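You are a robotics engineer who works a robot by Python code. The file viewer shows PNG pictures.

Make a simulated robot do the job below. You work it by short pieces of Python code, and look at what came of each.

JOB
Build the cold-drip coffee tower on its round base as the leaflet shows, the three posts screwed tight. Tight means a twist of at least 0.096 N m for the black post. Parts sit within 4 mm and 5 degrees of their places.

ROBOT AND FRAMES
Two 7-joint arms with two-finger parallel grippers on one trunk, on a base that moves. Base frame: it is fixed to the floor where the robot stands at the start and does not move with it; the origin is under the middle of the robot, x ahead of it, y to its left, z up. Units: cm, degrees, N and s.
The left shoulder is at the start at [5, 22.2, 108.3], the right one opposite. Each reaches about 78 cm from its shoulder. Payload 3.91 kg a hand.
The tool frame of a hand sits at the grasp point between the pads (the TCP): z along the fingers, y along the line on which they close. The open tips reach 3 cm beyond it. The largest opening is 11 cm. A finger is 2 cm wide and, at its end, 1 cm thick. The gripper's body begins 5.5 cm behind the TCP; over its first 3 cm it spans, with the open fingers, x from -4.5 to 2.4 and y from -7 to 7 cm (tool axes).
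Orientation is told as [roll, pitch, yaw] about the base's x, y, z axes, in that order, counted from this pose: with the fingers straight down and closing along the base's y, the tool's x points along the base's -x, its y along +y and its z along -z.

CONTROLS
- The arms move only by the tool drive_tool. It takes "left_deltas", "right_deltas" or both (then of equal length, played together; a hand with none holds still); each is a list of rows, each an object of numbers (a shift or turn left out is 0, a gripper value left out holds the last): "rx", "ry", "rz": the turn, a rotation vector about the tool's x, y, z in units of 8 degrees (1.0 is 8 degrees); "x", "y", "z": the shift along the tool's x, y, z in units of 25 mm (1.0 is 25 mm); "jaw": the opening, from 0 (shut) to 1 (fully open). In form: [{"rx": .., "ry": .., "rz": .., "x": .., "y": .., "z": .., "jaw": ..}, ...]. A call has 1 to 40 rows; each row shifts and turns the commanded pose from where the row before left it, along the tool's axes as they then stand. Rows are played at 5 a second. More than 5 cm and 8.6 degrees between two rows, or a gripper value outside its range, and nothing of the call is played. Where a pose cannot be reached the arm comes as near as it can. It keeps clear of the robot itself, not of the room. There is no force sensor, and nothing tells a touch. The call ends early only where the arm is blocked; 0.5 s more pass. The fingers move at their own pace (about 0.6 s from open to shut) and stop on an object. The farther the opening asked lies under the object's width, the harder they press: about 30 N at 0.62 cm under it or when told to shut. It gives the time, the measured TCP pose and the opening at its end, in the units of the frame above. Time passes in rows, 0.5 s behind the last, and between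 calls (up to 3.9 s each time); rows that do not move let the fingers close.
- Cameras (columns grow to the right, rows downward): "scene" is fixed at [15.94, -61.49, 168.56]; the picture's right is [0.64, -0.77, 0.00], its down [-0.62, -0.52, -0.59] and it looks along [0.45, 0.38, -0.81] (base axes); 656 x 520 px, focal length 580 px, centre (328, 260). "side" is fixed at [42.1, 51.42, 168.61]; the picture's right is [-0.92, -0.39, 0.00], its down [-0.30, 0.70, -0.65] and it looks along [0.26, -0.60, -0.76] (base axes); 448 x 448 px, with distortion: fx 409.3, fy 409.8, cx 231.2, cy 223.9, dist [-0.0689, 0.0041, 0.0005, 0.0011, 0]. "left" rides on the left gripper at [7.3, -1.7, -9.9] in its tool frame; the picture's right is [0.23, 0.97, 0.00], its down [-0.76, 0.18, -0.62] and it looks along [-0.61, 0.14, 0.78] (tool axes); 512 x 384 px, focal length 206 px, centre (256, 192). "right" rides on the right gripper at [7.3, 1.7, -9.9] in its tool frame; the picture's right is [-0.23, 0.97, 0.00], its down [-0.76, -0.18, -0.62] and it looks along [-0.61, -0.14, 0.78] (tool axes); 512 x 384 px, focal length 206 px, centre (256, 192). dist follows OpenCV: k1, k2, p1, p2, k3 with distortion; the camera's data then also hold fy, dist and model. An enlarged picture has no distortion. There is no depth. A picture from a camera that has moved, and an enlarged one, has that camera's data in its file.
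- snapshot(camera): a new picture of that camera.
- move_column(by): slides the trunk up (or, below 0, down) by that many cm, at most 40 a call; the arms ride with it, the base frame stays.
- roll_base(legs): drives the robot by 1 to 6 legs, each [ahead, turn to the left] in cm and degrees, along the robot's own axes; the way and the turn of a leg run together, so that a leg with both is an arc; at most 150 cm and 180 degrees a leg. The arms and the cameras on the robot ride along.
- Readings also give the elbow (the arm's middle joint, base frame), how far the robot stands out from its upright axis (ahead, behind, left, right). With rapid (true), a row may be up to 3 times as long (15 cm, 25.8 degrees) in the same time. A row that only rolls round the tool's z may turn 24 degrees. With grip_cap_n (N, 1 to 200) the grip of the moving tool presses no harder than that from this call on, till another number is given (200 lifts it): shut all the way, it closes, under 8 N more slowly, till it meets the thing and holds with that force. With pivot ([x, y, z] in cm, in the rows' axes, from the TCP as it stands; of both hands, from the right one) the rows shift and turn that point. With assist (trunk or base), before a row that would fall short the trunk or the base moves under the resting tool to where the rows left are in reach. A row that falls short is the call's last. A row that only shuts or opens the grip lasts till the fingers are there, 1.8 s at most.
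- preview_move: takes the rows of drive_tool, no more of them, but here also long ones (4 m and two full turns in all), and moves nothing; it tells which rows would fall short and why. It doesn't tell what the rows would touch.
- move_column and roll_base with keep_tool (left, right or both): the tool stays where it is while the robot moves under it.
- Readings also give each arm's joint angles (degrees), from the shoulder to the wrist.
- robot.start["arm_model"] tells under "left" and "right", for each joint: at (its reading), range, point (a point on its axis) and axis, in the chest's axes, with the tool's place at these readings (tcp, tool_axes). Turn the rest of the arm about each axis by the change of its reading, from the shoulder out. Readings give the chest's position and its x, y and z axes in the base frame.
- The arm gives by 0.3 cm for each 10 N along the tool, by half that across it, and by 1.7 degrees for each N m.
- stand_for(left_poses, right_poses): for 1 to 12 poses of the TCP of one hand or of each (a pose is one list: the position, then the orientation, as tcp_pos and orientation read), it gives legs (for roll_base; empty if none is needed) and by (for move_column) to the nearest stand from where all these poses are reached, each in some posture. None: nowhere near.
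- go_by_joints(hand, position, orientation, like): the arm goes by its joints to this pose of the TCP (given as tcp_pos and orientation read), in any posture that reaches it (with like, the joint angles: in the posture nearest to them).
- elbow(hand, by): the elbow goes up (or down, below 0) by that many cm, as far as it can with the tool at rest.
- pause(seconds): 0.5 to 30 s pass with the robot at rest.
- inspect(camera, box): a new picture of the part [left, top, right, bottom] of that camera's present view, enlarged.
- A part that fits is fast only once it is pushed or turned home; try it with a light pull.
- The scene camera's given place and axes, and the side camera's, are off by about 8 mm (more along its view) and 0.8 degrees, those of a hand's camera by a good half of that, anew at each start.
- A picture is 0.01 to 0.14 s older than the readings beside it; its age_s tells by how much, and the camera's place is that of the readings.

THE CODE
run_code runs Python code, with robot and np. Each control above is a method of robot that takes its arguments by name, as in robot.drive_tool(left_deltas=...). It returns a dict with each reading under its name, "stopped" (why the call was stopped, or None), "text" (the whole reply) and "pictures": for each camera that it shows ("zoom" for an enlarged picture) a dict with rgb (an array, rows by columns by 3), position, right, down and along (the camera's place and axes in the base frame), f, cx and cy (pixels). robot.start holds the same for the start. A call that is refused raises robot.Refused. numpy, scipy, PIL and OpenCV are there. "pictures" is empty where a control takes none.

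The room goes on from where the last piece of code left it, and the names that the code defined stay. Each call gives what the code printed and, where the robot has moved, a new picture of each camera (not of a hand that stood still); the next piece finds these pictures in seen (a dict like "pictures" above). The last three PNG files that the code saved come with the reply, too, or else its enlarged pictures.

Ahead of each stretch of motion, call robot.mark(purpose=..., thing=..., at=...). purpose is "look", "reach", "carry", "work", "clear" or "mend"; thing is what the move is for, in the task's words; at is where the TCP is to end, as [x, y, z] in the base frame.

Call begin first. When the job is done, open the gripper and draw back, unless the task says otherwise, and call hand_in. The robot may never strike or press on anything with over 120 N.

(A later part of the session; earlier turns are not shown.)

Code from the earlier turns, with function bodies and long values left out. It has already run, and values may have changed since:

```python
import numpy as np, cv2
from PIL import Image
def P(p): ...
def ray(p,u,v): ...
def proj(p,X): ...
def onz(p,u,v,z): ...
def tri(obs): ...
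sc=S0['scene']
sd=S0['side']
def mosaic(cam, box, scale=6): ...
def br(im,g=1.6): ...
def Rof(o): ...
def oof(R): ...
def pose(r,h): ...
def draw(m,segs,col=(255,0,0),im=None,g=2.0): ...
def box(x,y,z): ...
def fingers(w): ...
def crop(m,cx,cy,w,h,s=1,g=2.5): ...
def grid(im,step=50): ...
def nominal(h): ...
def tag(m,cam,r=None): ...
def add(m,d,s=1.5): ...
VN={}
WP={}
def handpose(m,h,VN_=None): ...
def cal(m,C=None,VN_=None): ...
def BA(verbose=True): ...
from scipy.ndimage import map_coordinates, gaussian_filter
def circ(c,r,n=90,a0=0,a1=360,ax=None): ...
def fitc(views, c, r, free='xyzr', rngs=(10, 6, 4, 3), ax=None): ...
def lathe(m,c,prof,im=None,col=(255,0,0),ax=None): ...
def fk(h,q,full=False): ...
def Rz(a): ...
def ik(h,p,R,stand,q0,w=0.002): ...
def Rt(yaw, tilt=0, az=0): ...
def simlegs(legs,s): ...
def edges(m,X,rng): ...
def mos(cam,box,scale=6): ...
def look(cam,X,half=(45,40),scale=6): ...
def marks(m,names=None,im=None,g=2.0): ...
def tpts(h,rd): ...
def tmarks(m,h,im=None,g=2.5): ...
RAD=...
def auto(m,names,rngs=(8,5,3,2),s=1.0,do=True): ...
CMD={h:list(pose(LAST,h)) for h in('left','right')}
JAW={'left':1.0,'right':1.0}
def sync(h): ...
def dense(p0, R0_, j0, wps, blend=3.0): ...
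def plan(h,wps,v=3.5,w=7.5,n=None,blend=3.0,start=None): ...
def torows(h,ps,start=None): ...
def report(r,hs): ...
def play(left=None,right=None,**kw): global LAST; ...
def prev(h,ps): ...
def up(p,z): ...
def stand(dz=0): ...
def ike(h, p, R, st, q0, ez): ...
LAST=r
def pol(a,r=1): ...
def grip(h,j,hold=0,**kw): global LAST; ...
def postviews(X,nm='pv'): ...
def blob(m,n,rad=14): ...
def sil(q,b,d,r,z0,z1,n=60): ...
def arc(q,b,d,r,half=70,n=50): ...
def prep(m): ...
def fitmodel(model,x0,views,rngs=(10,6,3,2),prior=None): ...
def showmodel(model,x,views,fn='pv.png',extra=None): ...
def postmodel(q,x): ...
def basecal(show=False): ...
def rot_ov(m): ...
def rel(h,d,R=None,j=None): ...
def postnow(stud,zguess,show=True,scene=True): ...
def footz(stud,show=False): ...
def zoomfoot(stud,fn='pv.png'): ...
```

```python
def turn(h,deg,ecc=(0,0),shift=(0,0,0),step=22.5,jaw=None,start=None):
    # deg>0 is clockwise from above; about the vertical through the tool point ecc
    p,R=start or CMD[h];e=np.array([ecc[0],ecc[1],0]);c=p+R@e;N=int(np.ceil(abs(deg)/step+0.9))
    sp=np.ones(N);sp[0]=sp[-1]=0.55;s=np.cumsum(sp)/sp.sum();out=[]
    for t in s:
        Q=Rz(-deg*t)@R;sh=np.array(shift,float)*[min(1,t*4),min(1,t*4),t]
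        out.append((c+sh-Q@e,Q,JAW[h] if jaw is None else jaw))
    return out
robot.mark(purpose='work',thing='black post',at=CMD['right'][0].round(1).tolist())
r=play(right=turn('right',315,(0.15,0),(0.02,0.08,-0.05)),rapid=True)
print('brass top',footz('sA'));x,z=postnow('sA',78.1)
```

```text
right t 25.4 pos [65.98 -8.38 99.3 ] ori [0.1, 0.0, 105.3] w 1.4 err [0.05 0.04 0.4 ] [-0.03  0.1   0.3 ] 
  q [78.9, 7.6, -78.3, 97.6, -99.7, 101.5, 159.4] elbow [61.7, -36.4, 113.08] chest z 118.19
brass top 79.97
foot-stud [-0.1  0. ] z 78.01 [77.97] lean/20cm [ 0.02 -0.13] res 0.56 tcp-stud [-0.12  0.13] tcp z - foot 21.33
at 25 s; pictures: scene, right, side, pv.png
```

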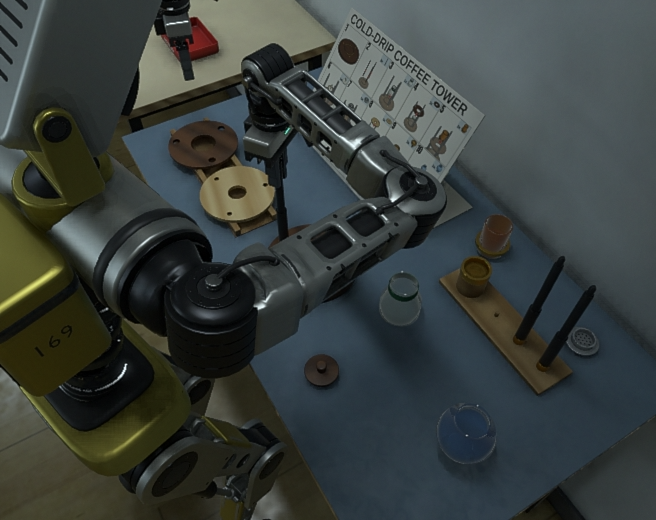

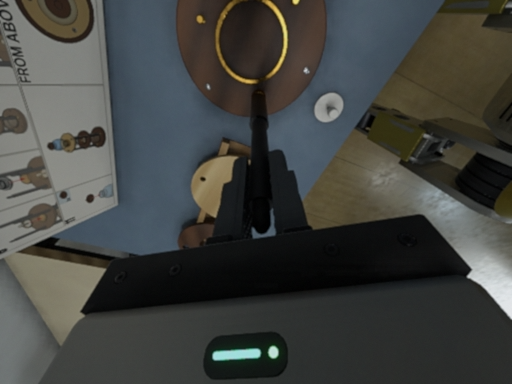

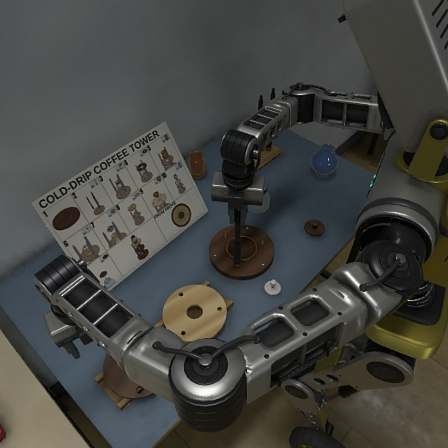

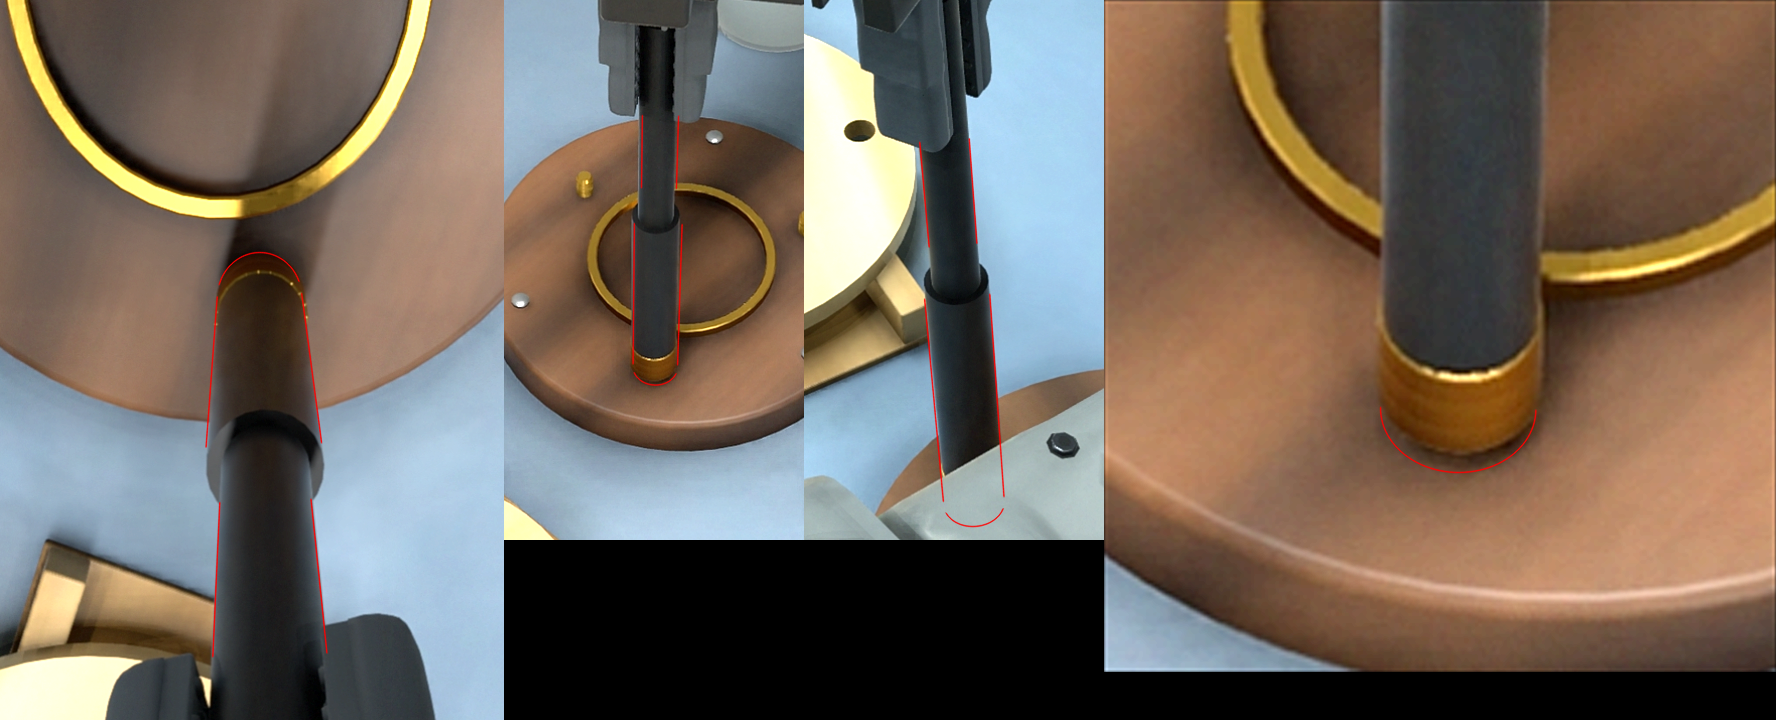

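```python
def stroke(h,centre=None,deg=320,back=320,dz=-0.12,rise=0.0,ecc=(0,0)):
    p,R=CMD[h];ps=[]
    if rise: p=p+[0,0,rise];ps.append((p,R,JAW[h]))
    ps.append((p,R,0.27))
    sh=np.zeros(3) if centre is None else np.array([centre[0]-p[0],centre[1]-p[1],0])
    ps+=turn(h,-back,(0,0),sh,24,0.27,(p,R));p,R=ps[-1][:2]
    ps.append((p,R,0.0))
    ps+=turn(h,deg,ecc,(0,0,dz),24,0.0,(p,R))
    return ps
robot.mark(purpose='work',thing='black post',at=CMD['right'][0].round(1).tolist())
r=play(right=stroke('right',(66.03,-8.53),deg=318,back=318,rise=0.3),rapid=True)
print('brass top',footz('sA'));x,z=postnow('sA',78.1)
```

```text
right t 32.9 pos [66.14 -8.51 99.22] ori [0.1, 0.0, 104.8] w 1.4 err [0.11 0.02 0.14] [-0.03  0.1  -0.2 ] 
  q [78.5, 7.9, -78.6, 97.8, -100.1, 101.1, 159.8] elbow [61.44, -36.41, 112.91] chest z 118.47
brass top 79.86
foot-stud [-0.03  0.03] z 77.86 [77.86] lean/20cm [ 0.05 -0.03] res 0.66 tcp-stud [0.04 0.  ] tcp z - foot 21.36
at 33 s; pictures: scene, side, pv.png
```

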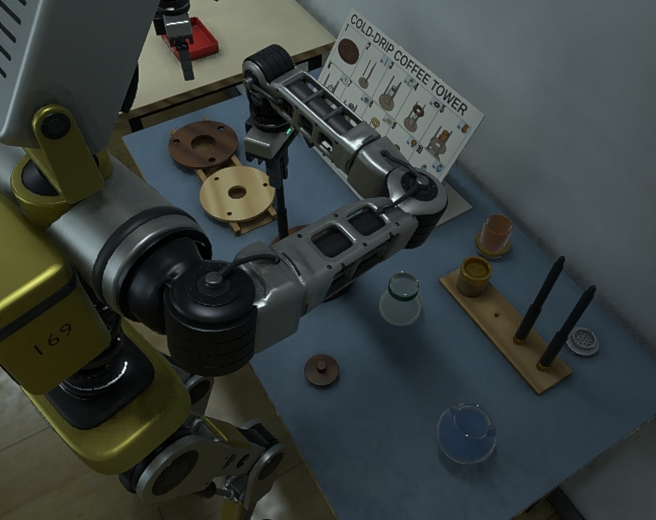

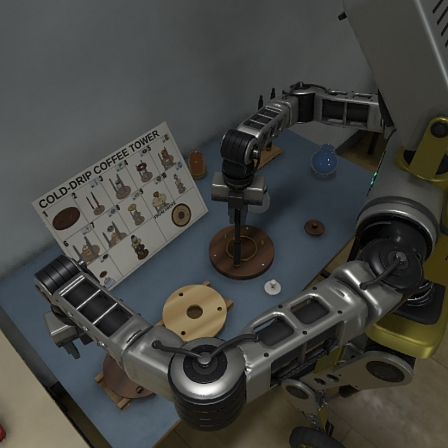

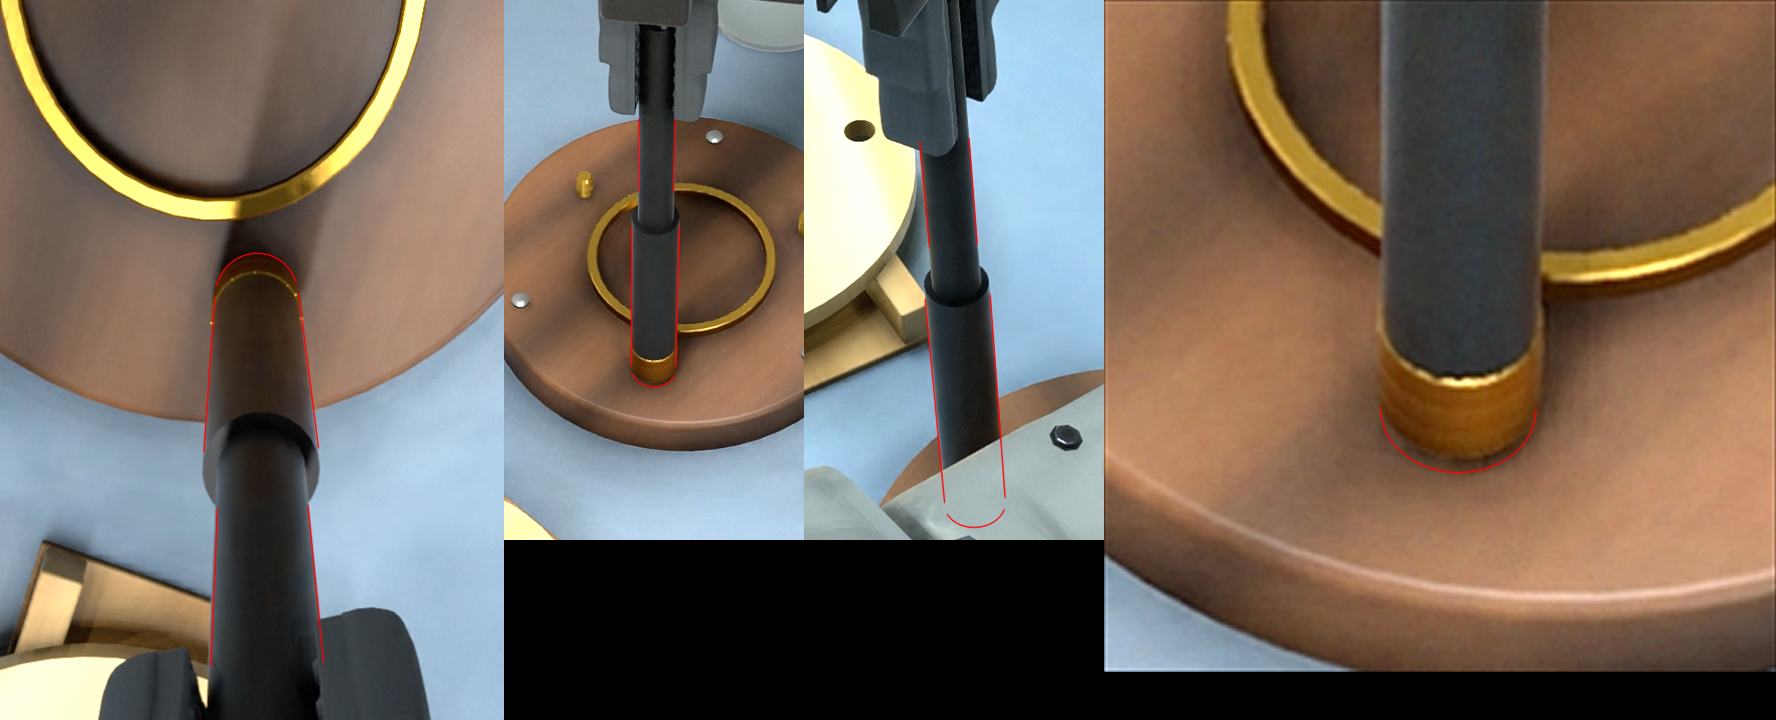

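```python
r=play(right=stroke('right',None,deg=318,back=318,dz=-0.11),rapid=True)
print('brass top',footz('sA'));zoomfoot('sA')
```

```text
right t 40.3 pos [66.04 -8.49 99.12] ori [0.1, -0.1, 104.8] w 1.4 err [0.01 0.04 0.15] [ 0.07  0.12 -0.2 ] 
  q [79.3, 8.1, -79.2, 97.8, -99.3, 100.4, 160.0] elbow [61.51, -36.69, 113.33] chest z 118.28
brass top 79.75
at 40 s; pictures: scene, side, pv.png
```

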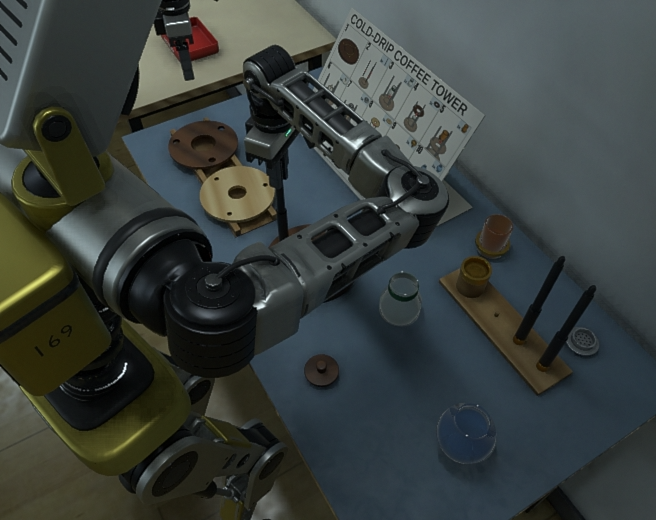

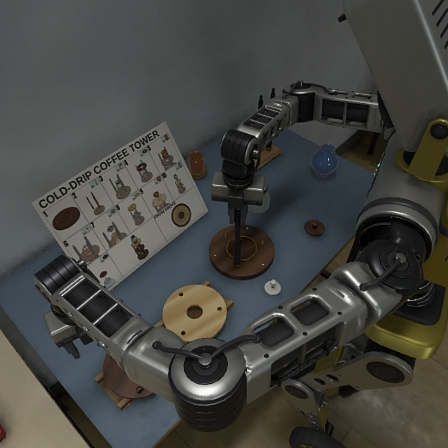

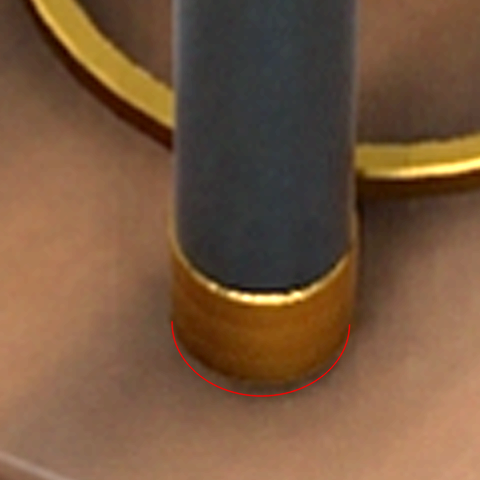

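```python
r=play(right=stroke('right',None,deg=318,back=318,dz=-0.11),rapid=True)
print('brass top',footz('sA'));zoomfoot('sA')
```

```text
right t 47.6 pos [66.04 -8.51 98.9 ] ori [0.0, 0.0, 104.9] w 1.4 err [0.01 0.02 0.04] [ 0.   0.  -0.1] 
  q [79.2, 8.1, -79.4, 97.9, -99.5, 100.3, 160.0] elbow [61.32, -36.64, 113.08] chest z 118.25
brass top 79.64
at 48 s; pictures: scene, side, pv.png
```

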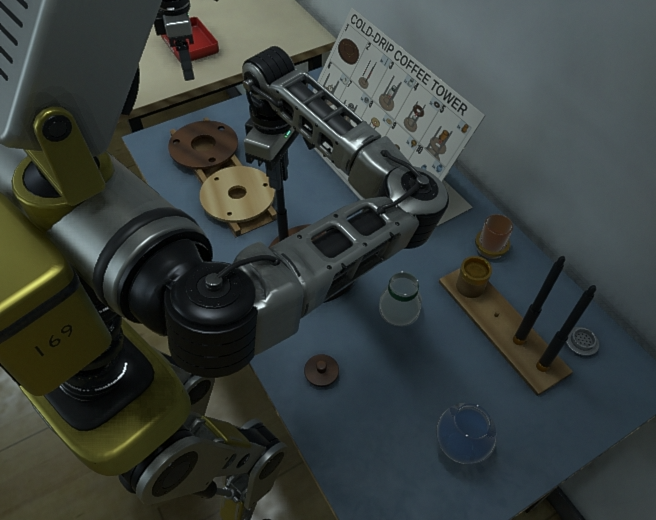

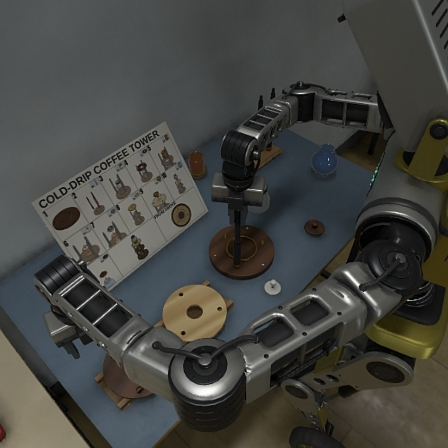

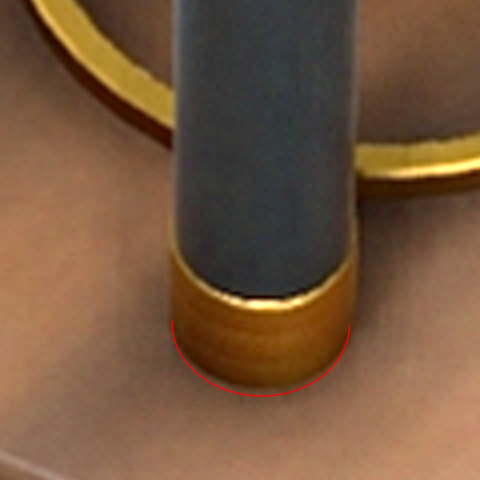

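```python
r=play(right=stroke('right',None,deg=215,back=318,dz=-0.06),rapid=True)
print('brass top',footz('sA'));zoomfoot('sA')
print(tri([(cal(sd),0,0),(cal(sc),0,0)])[0] if False else '', [np.round(np.array(blob(look('side',WP[n],(12,12)),n,8))-72,1) for n in('w1','w2')])
```

```text
right t 53.9 pos [66.16 -8.5  98.84] ori [0.1, 0.2, -151.8] w 1.43 err [0.13 0.03 0.04] [ 0.01 -0.22  0.2 ] 
  q [81.7, 8.7, -83.0, 98.0, -97.4, 96.8, 57.0] elbow [61.38, -36.95, 114.64] chest z 118.64
brass top 79.57
 [array([3.9, 0.2]), array([5.4, 4.8])]
at 54 s; pictures: scene, right, side, pv.png
```

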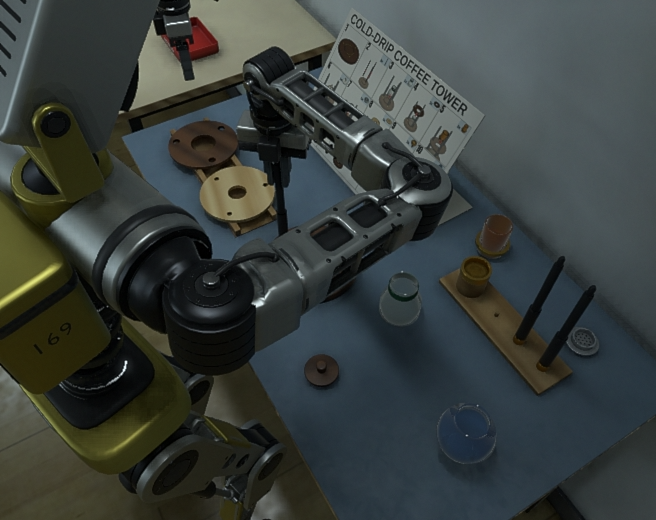

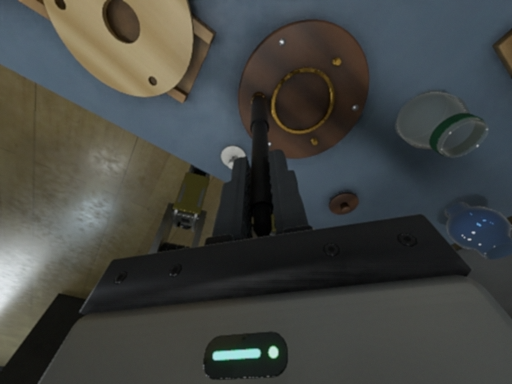

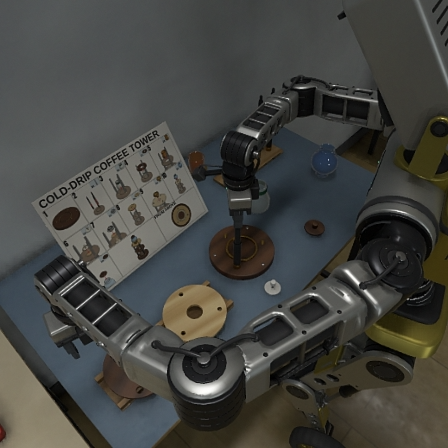

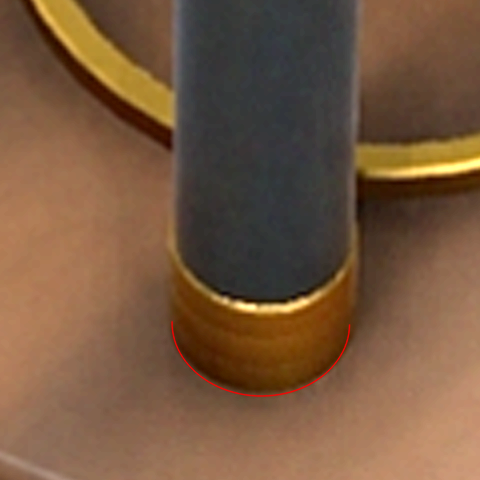

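```python
def refs(stud):
    S=WP[stud]
    a=robot.inspect(camera='side',box=[int(x) for x in np.round(np.tile(proj(cal(sd),S+[0,0,4])[0],2)+[-37,-37,37,37])])['pictures']['zoom']['rgb']
    b=robot.inspect(camera='right',box=[218,175,303,239])['pictures']['zoom']['rgb']
    return a,b
def cmp(A,B):
    a=np.hstack([cv2.resize(br(x[120:330,170:280],4),None,fx=3.5,fy=3.5,interpolation=cv2.INTER_CUBIC) for x in(A[0],B[0])])
    b=np.vstack([br(x[:367,130:400],8) for x in(A[1],B[1])]);b=np.pad(b,((0,a.shape[0]-b.shape[0]),(0,0),(0,0)))
    Image.fromarray(np.hstack([a,b])).save('pv.png')
A=refs('sA')
r=play(right=turn('right',50,step=15))
Bq=refs('sA');cmp(A,Bq);print('brass top',footz('sA'))
```

```text
right t 55.2 pos [66.11 -8.51 98.87] ori [0.0, -0.2, 158.3] w 1.43 err [0.08 0.02 0.07] [0.07 0.19 0.3 ] 
  q [80.1, 8.4, -81.2, 97.9, -98.7, 98.5, 106.5] elbow [61.5, -36.75, 113.71] chest z 118.65
brass top 79.57
at 55 s; pictures: scene, right, side, pv.png
```

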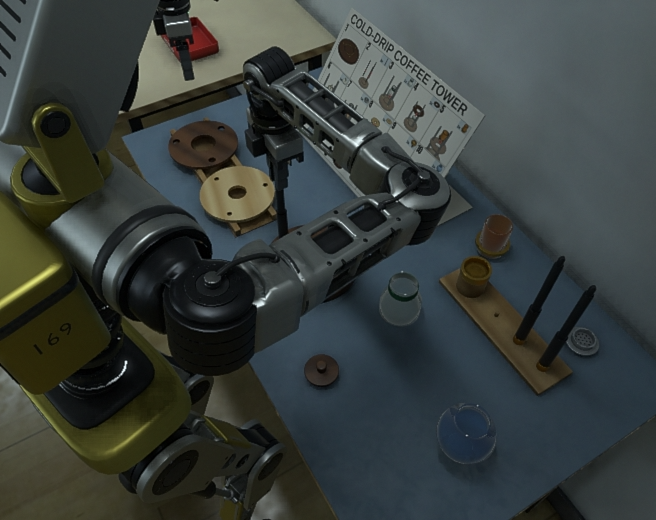

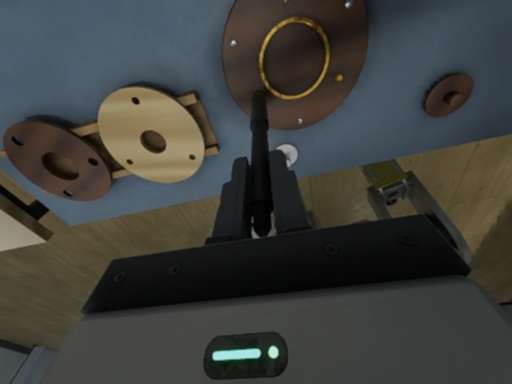

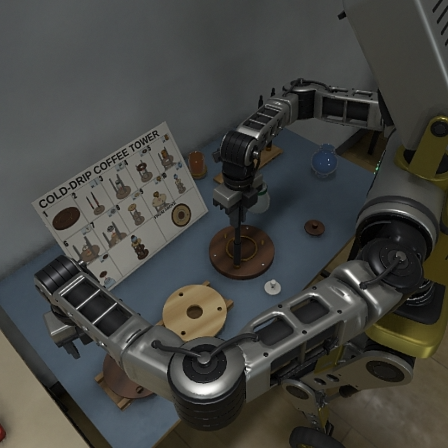

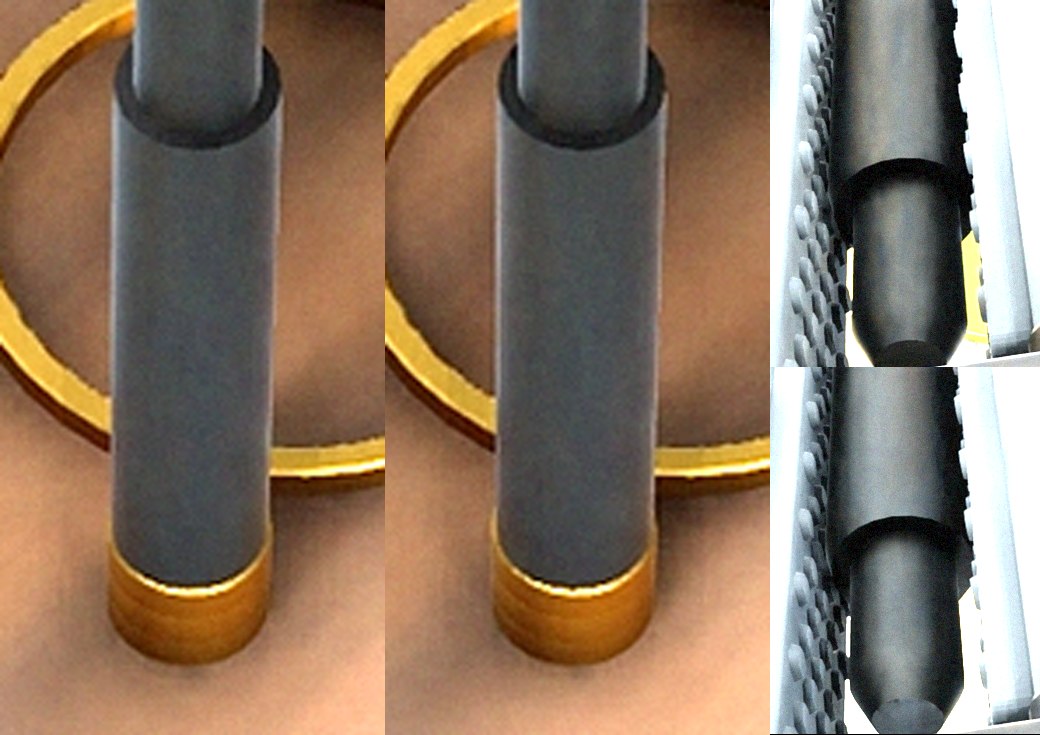

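```python
def yawof(h): return oof(CMD[h][1])[2]
def topost(P_,yaw0,yaw1):
    p=CMD['right'][0];mid=(p+P_)/2
    return plan('right',[(up(p,108.5),Rt(yaw0+12),0.4,3),(up(mid,110),Rt((yaw0+yaw1)/2),0.4,10),(up(P_,108.5),Rt(yaw1),0.4,3),(up(P_,98.0),Rt(yaw1),0.4)],v=4.0,w=15)
p2=WP['p2']+[-.08,.03,0]
robot.mark(purpose='clear',thing='black post',at=up(CMD['right'][0],108.5).round(1).tolist())
grip('right',0.3)
pr=topost(p2,yawof('right'),335);print(len(pr))
robot.mark(purpose='reach',thing='black post',at=up(p2,98).round(1).tolist())
r=play(right=pr,rapid=True)
def checkgrip(P_):
    R3=mos('right',[215,70,310,250],5);S3=look('side',P_-[0,0,4],(22,45))
    p,R=pose(LAST,'right')
    f=lambda q,x: sil(q,np.array([x[0],x[1],P_[2]-24.4]),np.array([0,0,1.]),0.72,12.5,22.3 if q['cam']=='right' else 17.5)
    x,e,n=fitmodel(f,P_[:2],[R3,S3],rngs=(8,5,3,2));print('post',x.round(2),e,'in tool',(R.T@(up(x,p[2])-p)).round(2))
    Image.fromarray(np.hstack([draw(cal(R3),f(cal(R3),x),g=2.5),np.pad(draw(cal(S3),f(cal(S3),x)+[s@R.T+p for s in fingers(LAST['right_width'])],g=2.5),((0,900-540),(0,0),(0,0)))])).save('pv.png')
checkgrip(WP['p2'])
```

```text
right t 55.7 pos [66.11 -8.49 98.87] ori [-0.1, -0.1, 157.9] w 3.33 err [0.08 0.04 0.07] [ 0.13  0.06 -0.1 ] 
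  q [80.1, 8.4, -81.1, 97.9, -98.7, 98.5, 107.0] elbow [61.5, -36.75, 113.71] chest z 118.65
19
right t 60.0 pos [ 77.52 -54.31  98.03] ori [0.2, 0.0, -25.2] w 4.37 err [0.04 0.07 0.03] [ 0.18 -0.08 -0.2 ] 
  q [85.0, 57.1, -84.0, 70.9, -93.0, 90.6, -144.4] elbow [48.82, -57.53, 116.8] chest z 118.1
post [ 77.57 -54.38] 0.16 in tool [-0.08 -0.04 -0.  ]
at 60 s; pictures: scene, right, side, pv.png
```

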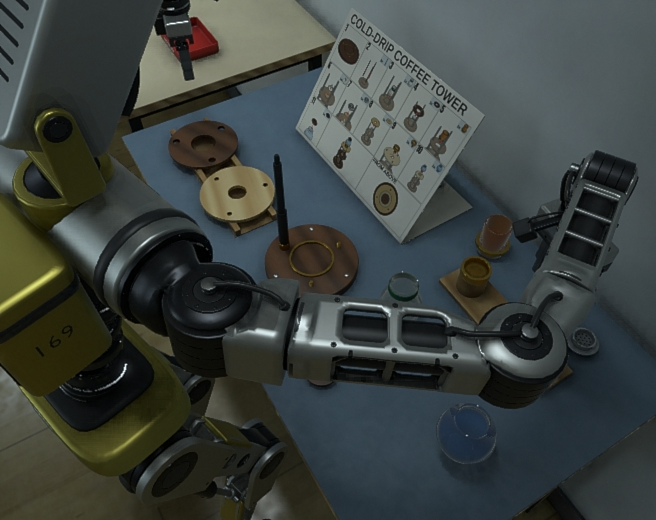

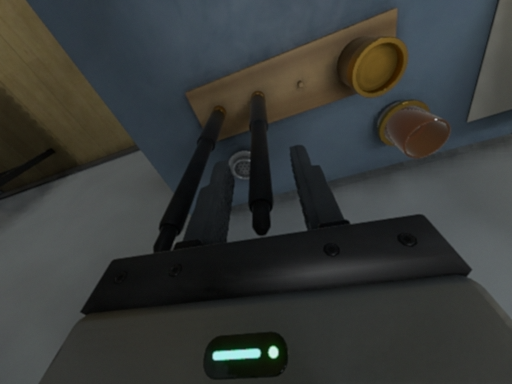

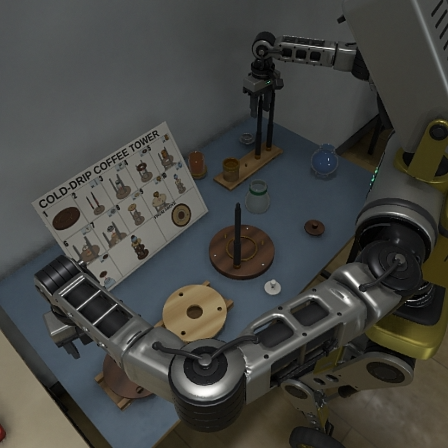

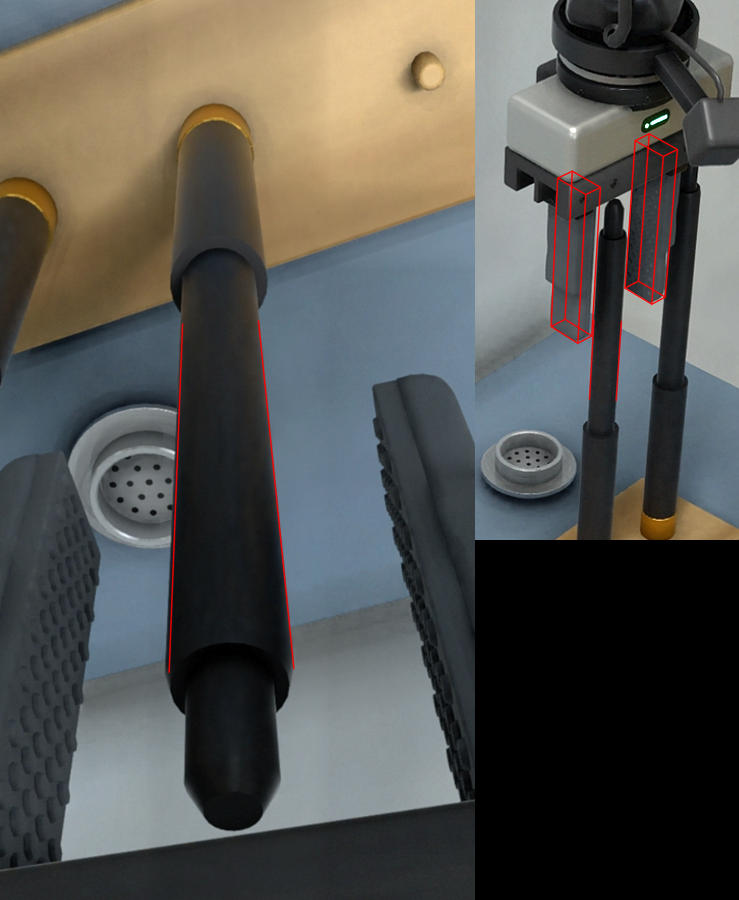

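```python
grip('right',0.0)
sB=WP['sB']+[-.06,-.02,0];p=CMD['right'][0]
pr=plan('right',[(up(p,107.5),Rt(-25),None,4),(up([75.3,-30],107.3),Rt(22),None,8),(up(sB,105),Rt(46),None,2),(up(sB,101.0),Rt(46))])
pr+=[pr[-1]]
robot.mark(purpose='carry',thing='black post',at=up(sB,101).round(1).tolist())
r=play(right=pr)
x,z=postnow('sB',80.0,scene=False)
```

```text
right t 60.5 pos [ 77.5  -54.33  98.03] ori [0.1, -0.1, -25.2] w 1.4 err [0.02 0.05 0.03] [ 0.05 -0.13 -0.2 ] 
  q [85.0, 57.2, -84.0, 70.9, -93.1, 90.6, -144.4] elbow [48.82, -57.53, 116.8] chest z 118.1
right t 64.3 pos [ 73.02 -16.58 100.64] ori [0.0, 0.2, 45.9] w 1.4 err [-0.02  0.06 -0.36] [-0.14  0.14 -0.1 ] 
  q [87.8, 19.6, -84.0, 91.2, -91.9, 95.4, -157.6] elbow [60.63, -42.45, 116.85] chest z 118.01
foot-stud [0.03 0.12] z 79.67 [79.73] lean/20cm [0.03 0.01] res 0.78 tcp-stud [-0.08  0.04] tcp z - foot 20.91
at 64 s; pictures: scene, right, side, pv.png
```

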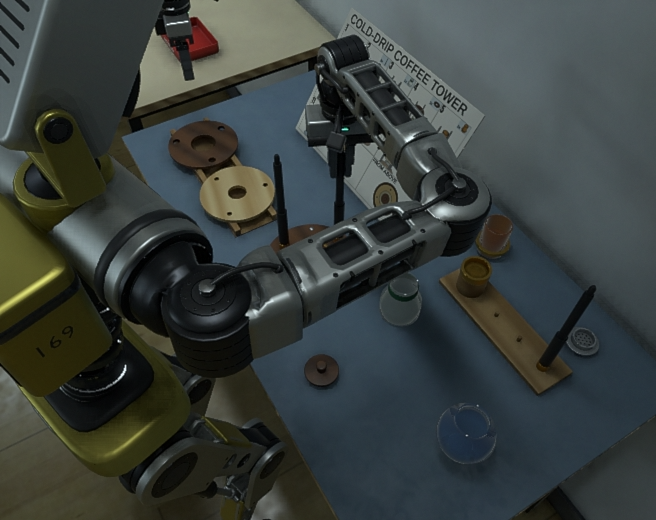

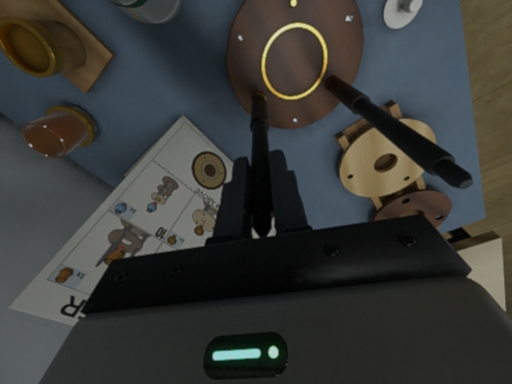

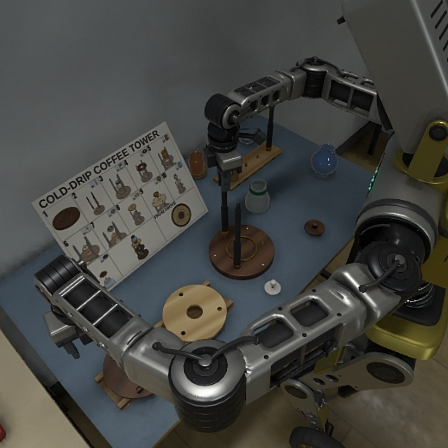

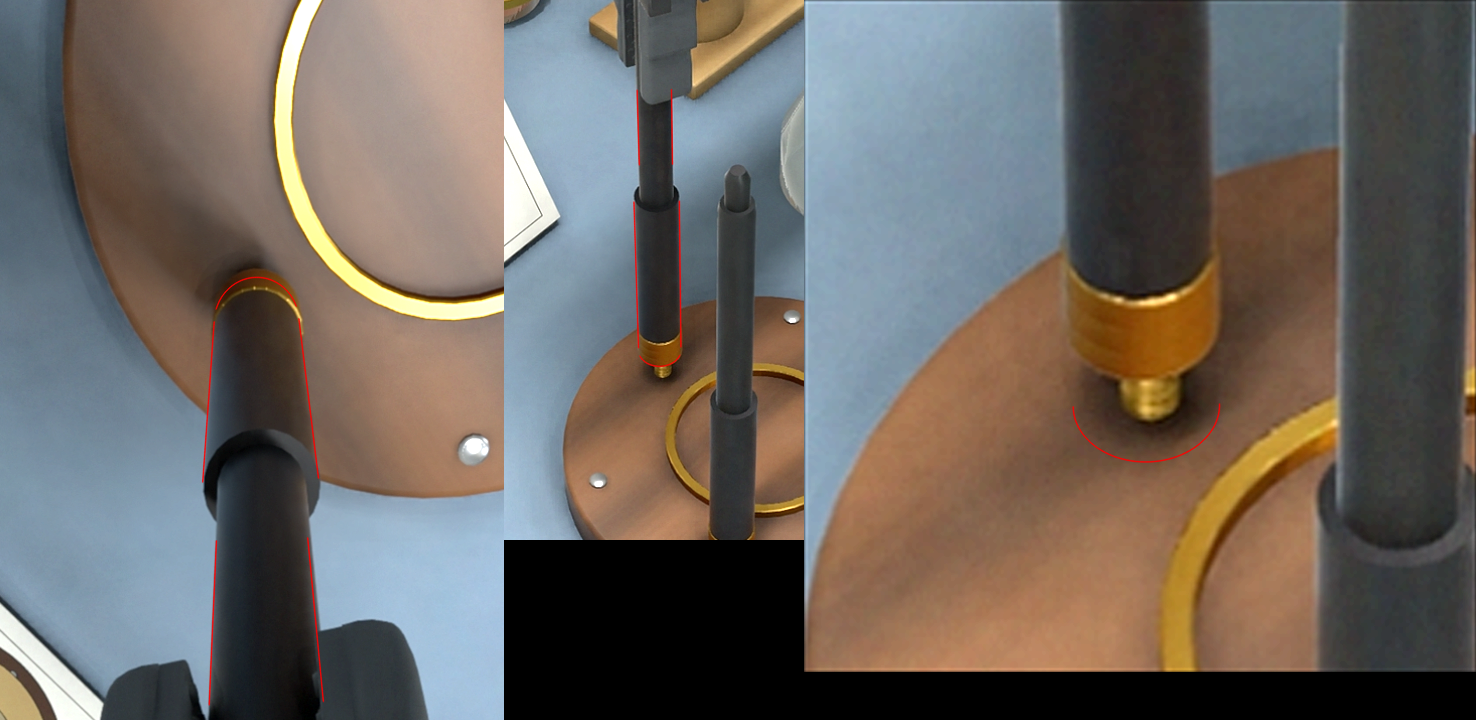

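```python
def anchor(m,n='ring'):
    h=m['cam'];key=(h,m['vid']);VN.setdefault(key,np.zeros(6))
    q=prep(m);c=WP[n]
    f=lambda q,x:[circ([x[0],x[1],c[2]],r_,120) for r_ in RAD[n]]
    x,e,k=fitmodel(f,c[:2],[m],rngs=(7,4,3,2));VN[key]=VN[key]+np.array([c[0]-x[0],c[1]-x[1],0,0,0,0]);return (c[:2]-x).round(2),e
def postmodel(q,x):
    b=x[:3];d=np.array([x[3]/20,x[4]/20,1.]);d/=np.linalg.norm(d)
    o=sil(q,b,d,1.0,2,10.2)+[arc(q,b,d,1.03,50),arc(q,b+1.77*d,d,0.99,55)]
    return o+sil(q,b,d,0.7,12.5,17,40)
def postnow(stud,show=True):
    S=WP[stud]
    RB=mos('right',[180,0,340,160]);SB=look('side',S+[0,0,6],(25,45));vs=[RB,SB]
    print('anchor',anchor(RB))
    p,R=handpose(RB,'right');bt=footz(stud)
    x,e,n=fitmodel(postmodel,[p[0],p[1],p[2]-21.1,0,0],vs,rngs=(8,5,3,2))
    print('foot-stud',(x[:2]-S[:2]).round(2),'z',x[2].round(2),'brass top',bt,'lean/20cm',x[3:].round(2),'res',e,'tcp-stud',(p-S)[:2].round(2),'tcp z - foot',round(p[2]-x[2],2),'ecc',(R.T@(up(x[:2]+x[3:],p[2])-p)).round(2))
    if show: showmodel(postmodel,x,[crop(RB,480,660,400,540),SB])
    return x
x=postnow('sB')
```

```text
anchor (array([0.11, 0.12]), 0.75)
foot-stud [0.02 0.16] z 79.66 brass top 81.24 lean/20cm [ 0.03 -0.01] res 0.67 tcp-stud [0.03 0.17] tcp z - foot 20.98 ecc [ 0.   -0.03  0.  ]
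at 64 s; pictures: pv.png
```

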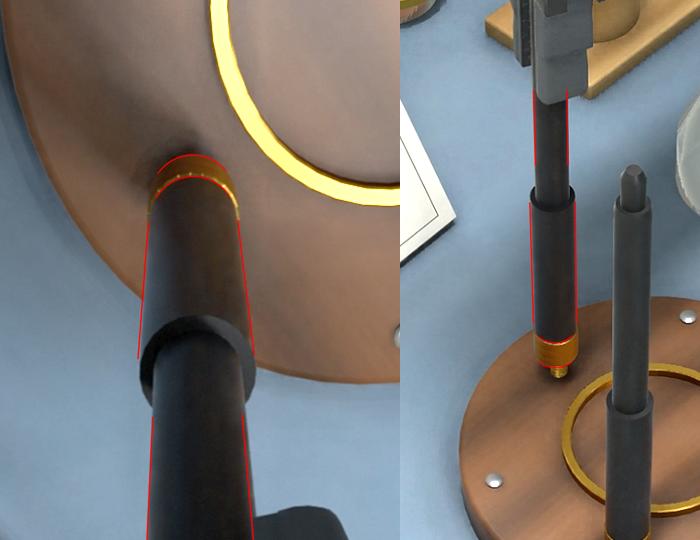

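```python
p=CMD['right'][0]+[-.02,-.07,0]
robot.mark(purpose='carry',thing='black post',at=up(p,99.1).round(1).tolist())
r=play(right=plan('right',[(up(p,100.6),None),(up(p,99.1),None)],n=7,blend=0.2))
x=postnow('sB')
```

```text
right t 66.0 pos [ 73.02 -16.6  100.03] ori [0.2, 0.0, 45.9] w 1.4 err [-0.    0.11  0.93] [ 0.14  0.14 -0.1 ] 
  q [87.0, 19.8, -84.4, 91.1, -92.5, 94.6, -157.9] elbow [60.5, -42.63, 116.56] chest z 118.01
anchor (array([ 0.04, -0.  ]), 0.75)
foot-stud [-0.06  0.14] z 78.97 brass top 80.56 lean/20cm [ 0.13 -0.07] res 0.64 tcp-stud [-0.04  0.02] tcp z - foot 21.06 ecc [-0.11 -0.05 -0.  ]
at 66 s; pictures: scene, right, side, pv.png
```

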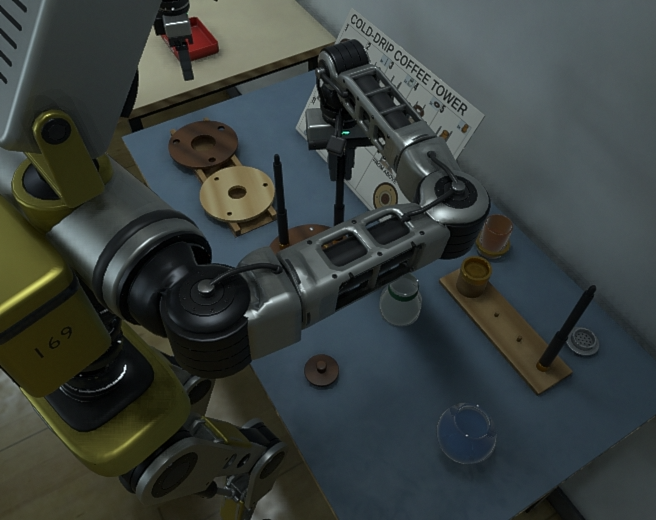

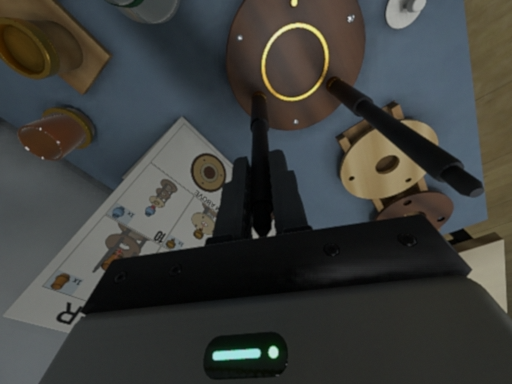

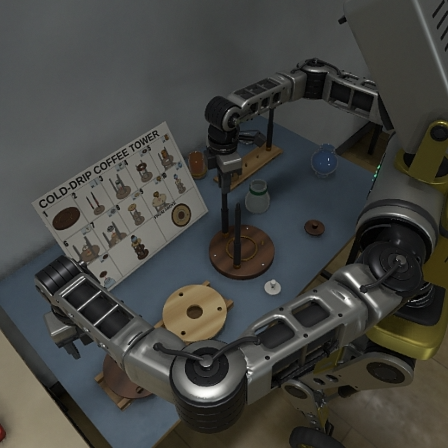

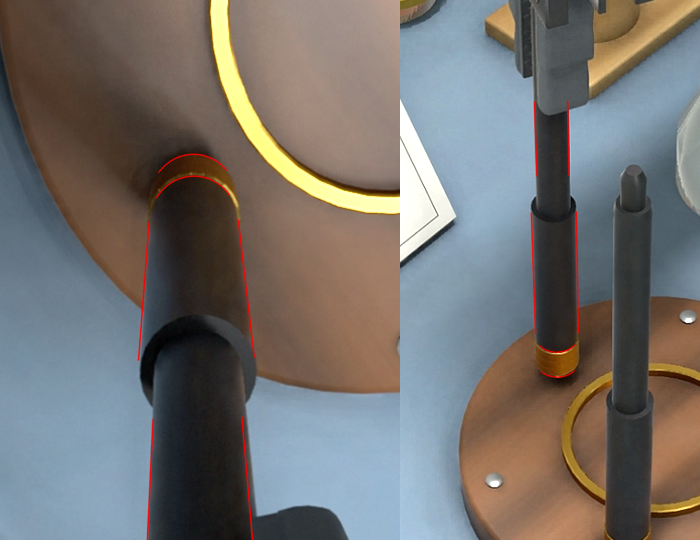

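```python
p=CMD['right'][0].copy();q=p+[.07,-.14,0]
robot.mark(purpose='mend',thing='black post',at=up(q,99.65).round(1).tolist())
r=play(right=[(up(p,99.8),Rt(46),0.),(up(p,100.25),Rt(46),0.),(up(q,100.3),Rt(46),0.),(up(q,100.3),Rt(46),0.),(up(q,100.1),Rt(46),0.),(up(q,99.85),Rt(46),0.),(up(q,99.65),Rt(46),0.)])
x=postnow('sB')
```

```text
right t 67.6 pos [ 73.1  -16.73 100.09] ori [-0.2, 0.1, 45.8] w 1.4 err [0.01 0.12 0.44] [-0.21 -0.07 -0.2 ] 
  q [87.2, 19.8, -84.5, 91.1, -92.6, 94.8, -157.9] elbow [60.43, -42.5, 116.81] chest z 118.12
anchor (array([0.04, 0.01]), 0.87)
foot-stud [ 0.11 -0.11] z 78.99 brass top 80.9 lean/20cm [0.06 0.05] res 0.55 tcp-stud [ 0.03 -0.1 ] tcp z - foot 21.1 ecc [-0.12 -0.07  0.  ]
at 68 s; pictures: scene, side, pv.png
```

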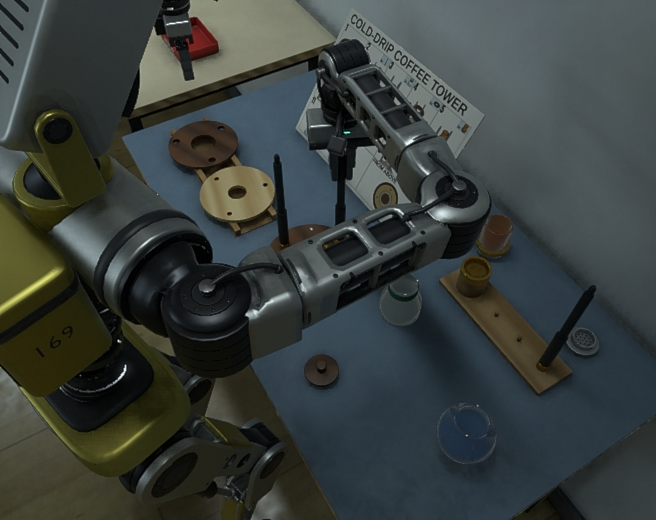

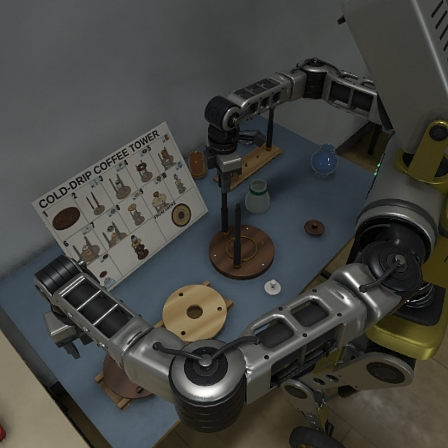

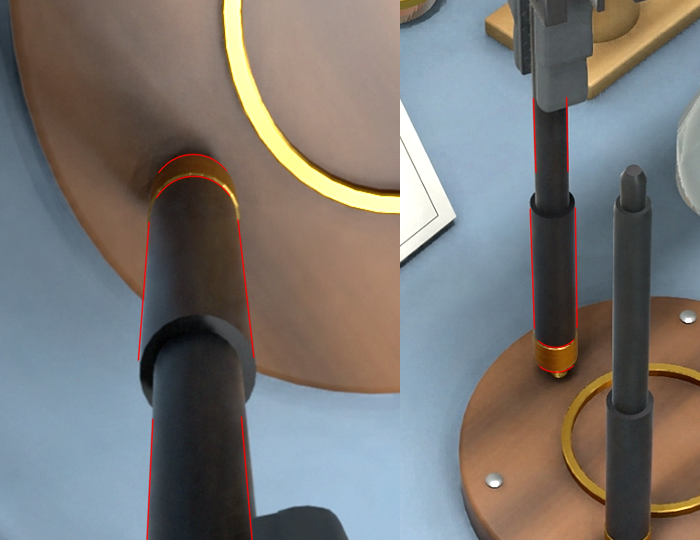

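```python
p=CMD['right'][0].copy();Q=Rt(46);d=np.array([-.11,.11,0])
r=play(right=[(up(p,99.95),Q,0.),(up(p+d*.5,99.95),Q,0.),(up(p+d,99.95),Q,0.),(up(p+d*1.5,99.93),Q,0.)])
x=postnow('sB')
```

```text
right t 68.9 pos [ 72.91 -16.71  99.92] ori [-0.1, 0.1, 45.8] w 1.4 err [-0.02 -0.02 -0.01] [-0.14 -0.   -0.2 ] 
  q [87.0, 19.8, -84.5, 91.6, -92.6, 94.7, -157.5] elbow [60.4, -42.33, 116.46] chest z 118.11
anchor (array([0.03, 0.06]), 0.76)
foot-stud [-0.12 -0.02] z 78.85 brass top 80.56 lean/20cm [0.11 0.04] res 0.58 tcp-stud [-0.16 -0.03] tcp z - foot 21.07 ecc [-0.14 -0.07 -0.  ]
at 69 s; pictures: scene, side, pv.png
```

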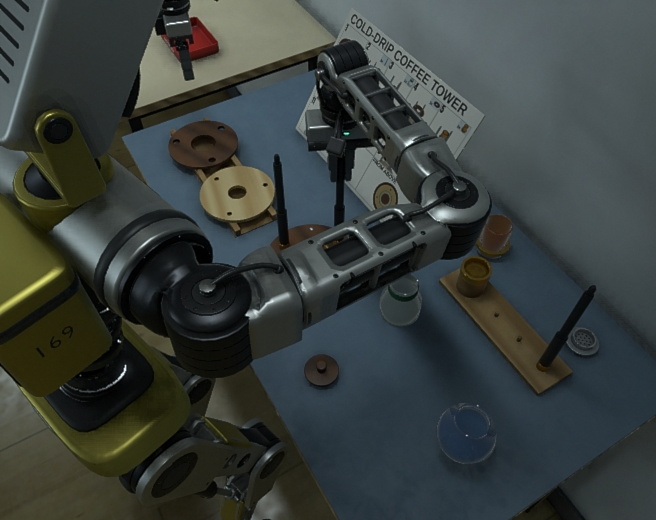

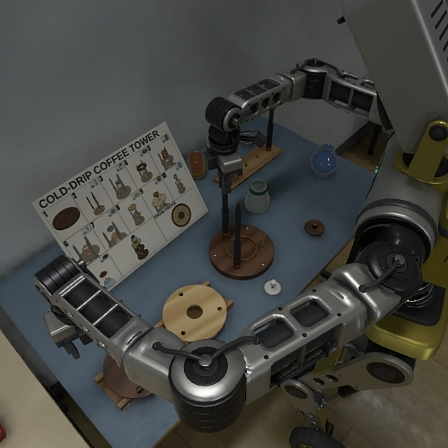

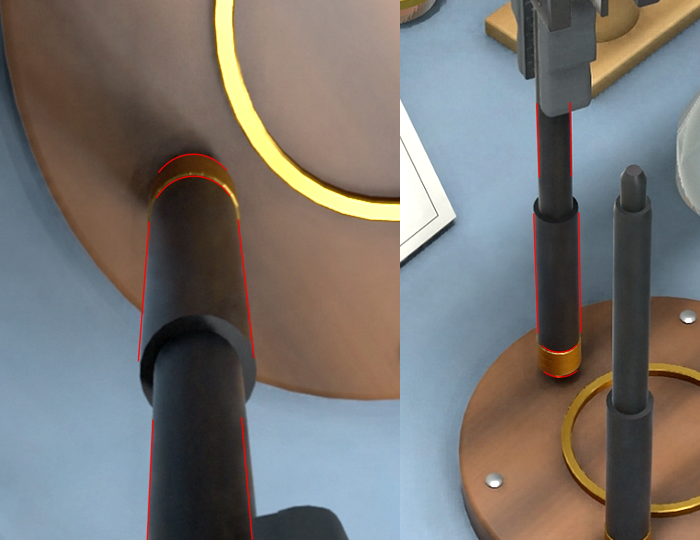

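```python
p=CMD['right'][0]+[.08,0,0]
robot.mark(purpose='carry',thing='black post',at=up(p,99.15).round(1).tolist())
r=play(right=[(up(p,z),Q,0.) for z in(99.8,99.55,99.3,99.15)])
x=postnow('sB')
```

```text
right t 69.8 pos [ 72.96 -16.88  99.35] ori [-0.1, 0.2, 45.8] w 1.4 err [-0.05 -0.19  0.2 ] [-0.21  0.07 -0.2 ] 
  q [86.5, 20.0, -84.8, 91.6, -93.1, 94.2, -157.7] elbow [60.47, -42.55, 116.35] chest z 118.12
anchor (array([0.07, 0.2 ]), 0.74)
foot-stud [-0.01 -0.04] z 78.35 brass top 80.12 lean/20cm [-0.01 -0.02] res 0.66 tcp-stud [-0.07 -0.06] tcp z - foot 21.0 ecc [-0.03 -0.04 -0.  ]
at 70 s; pictures: scene, right, side, pv.png
```

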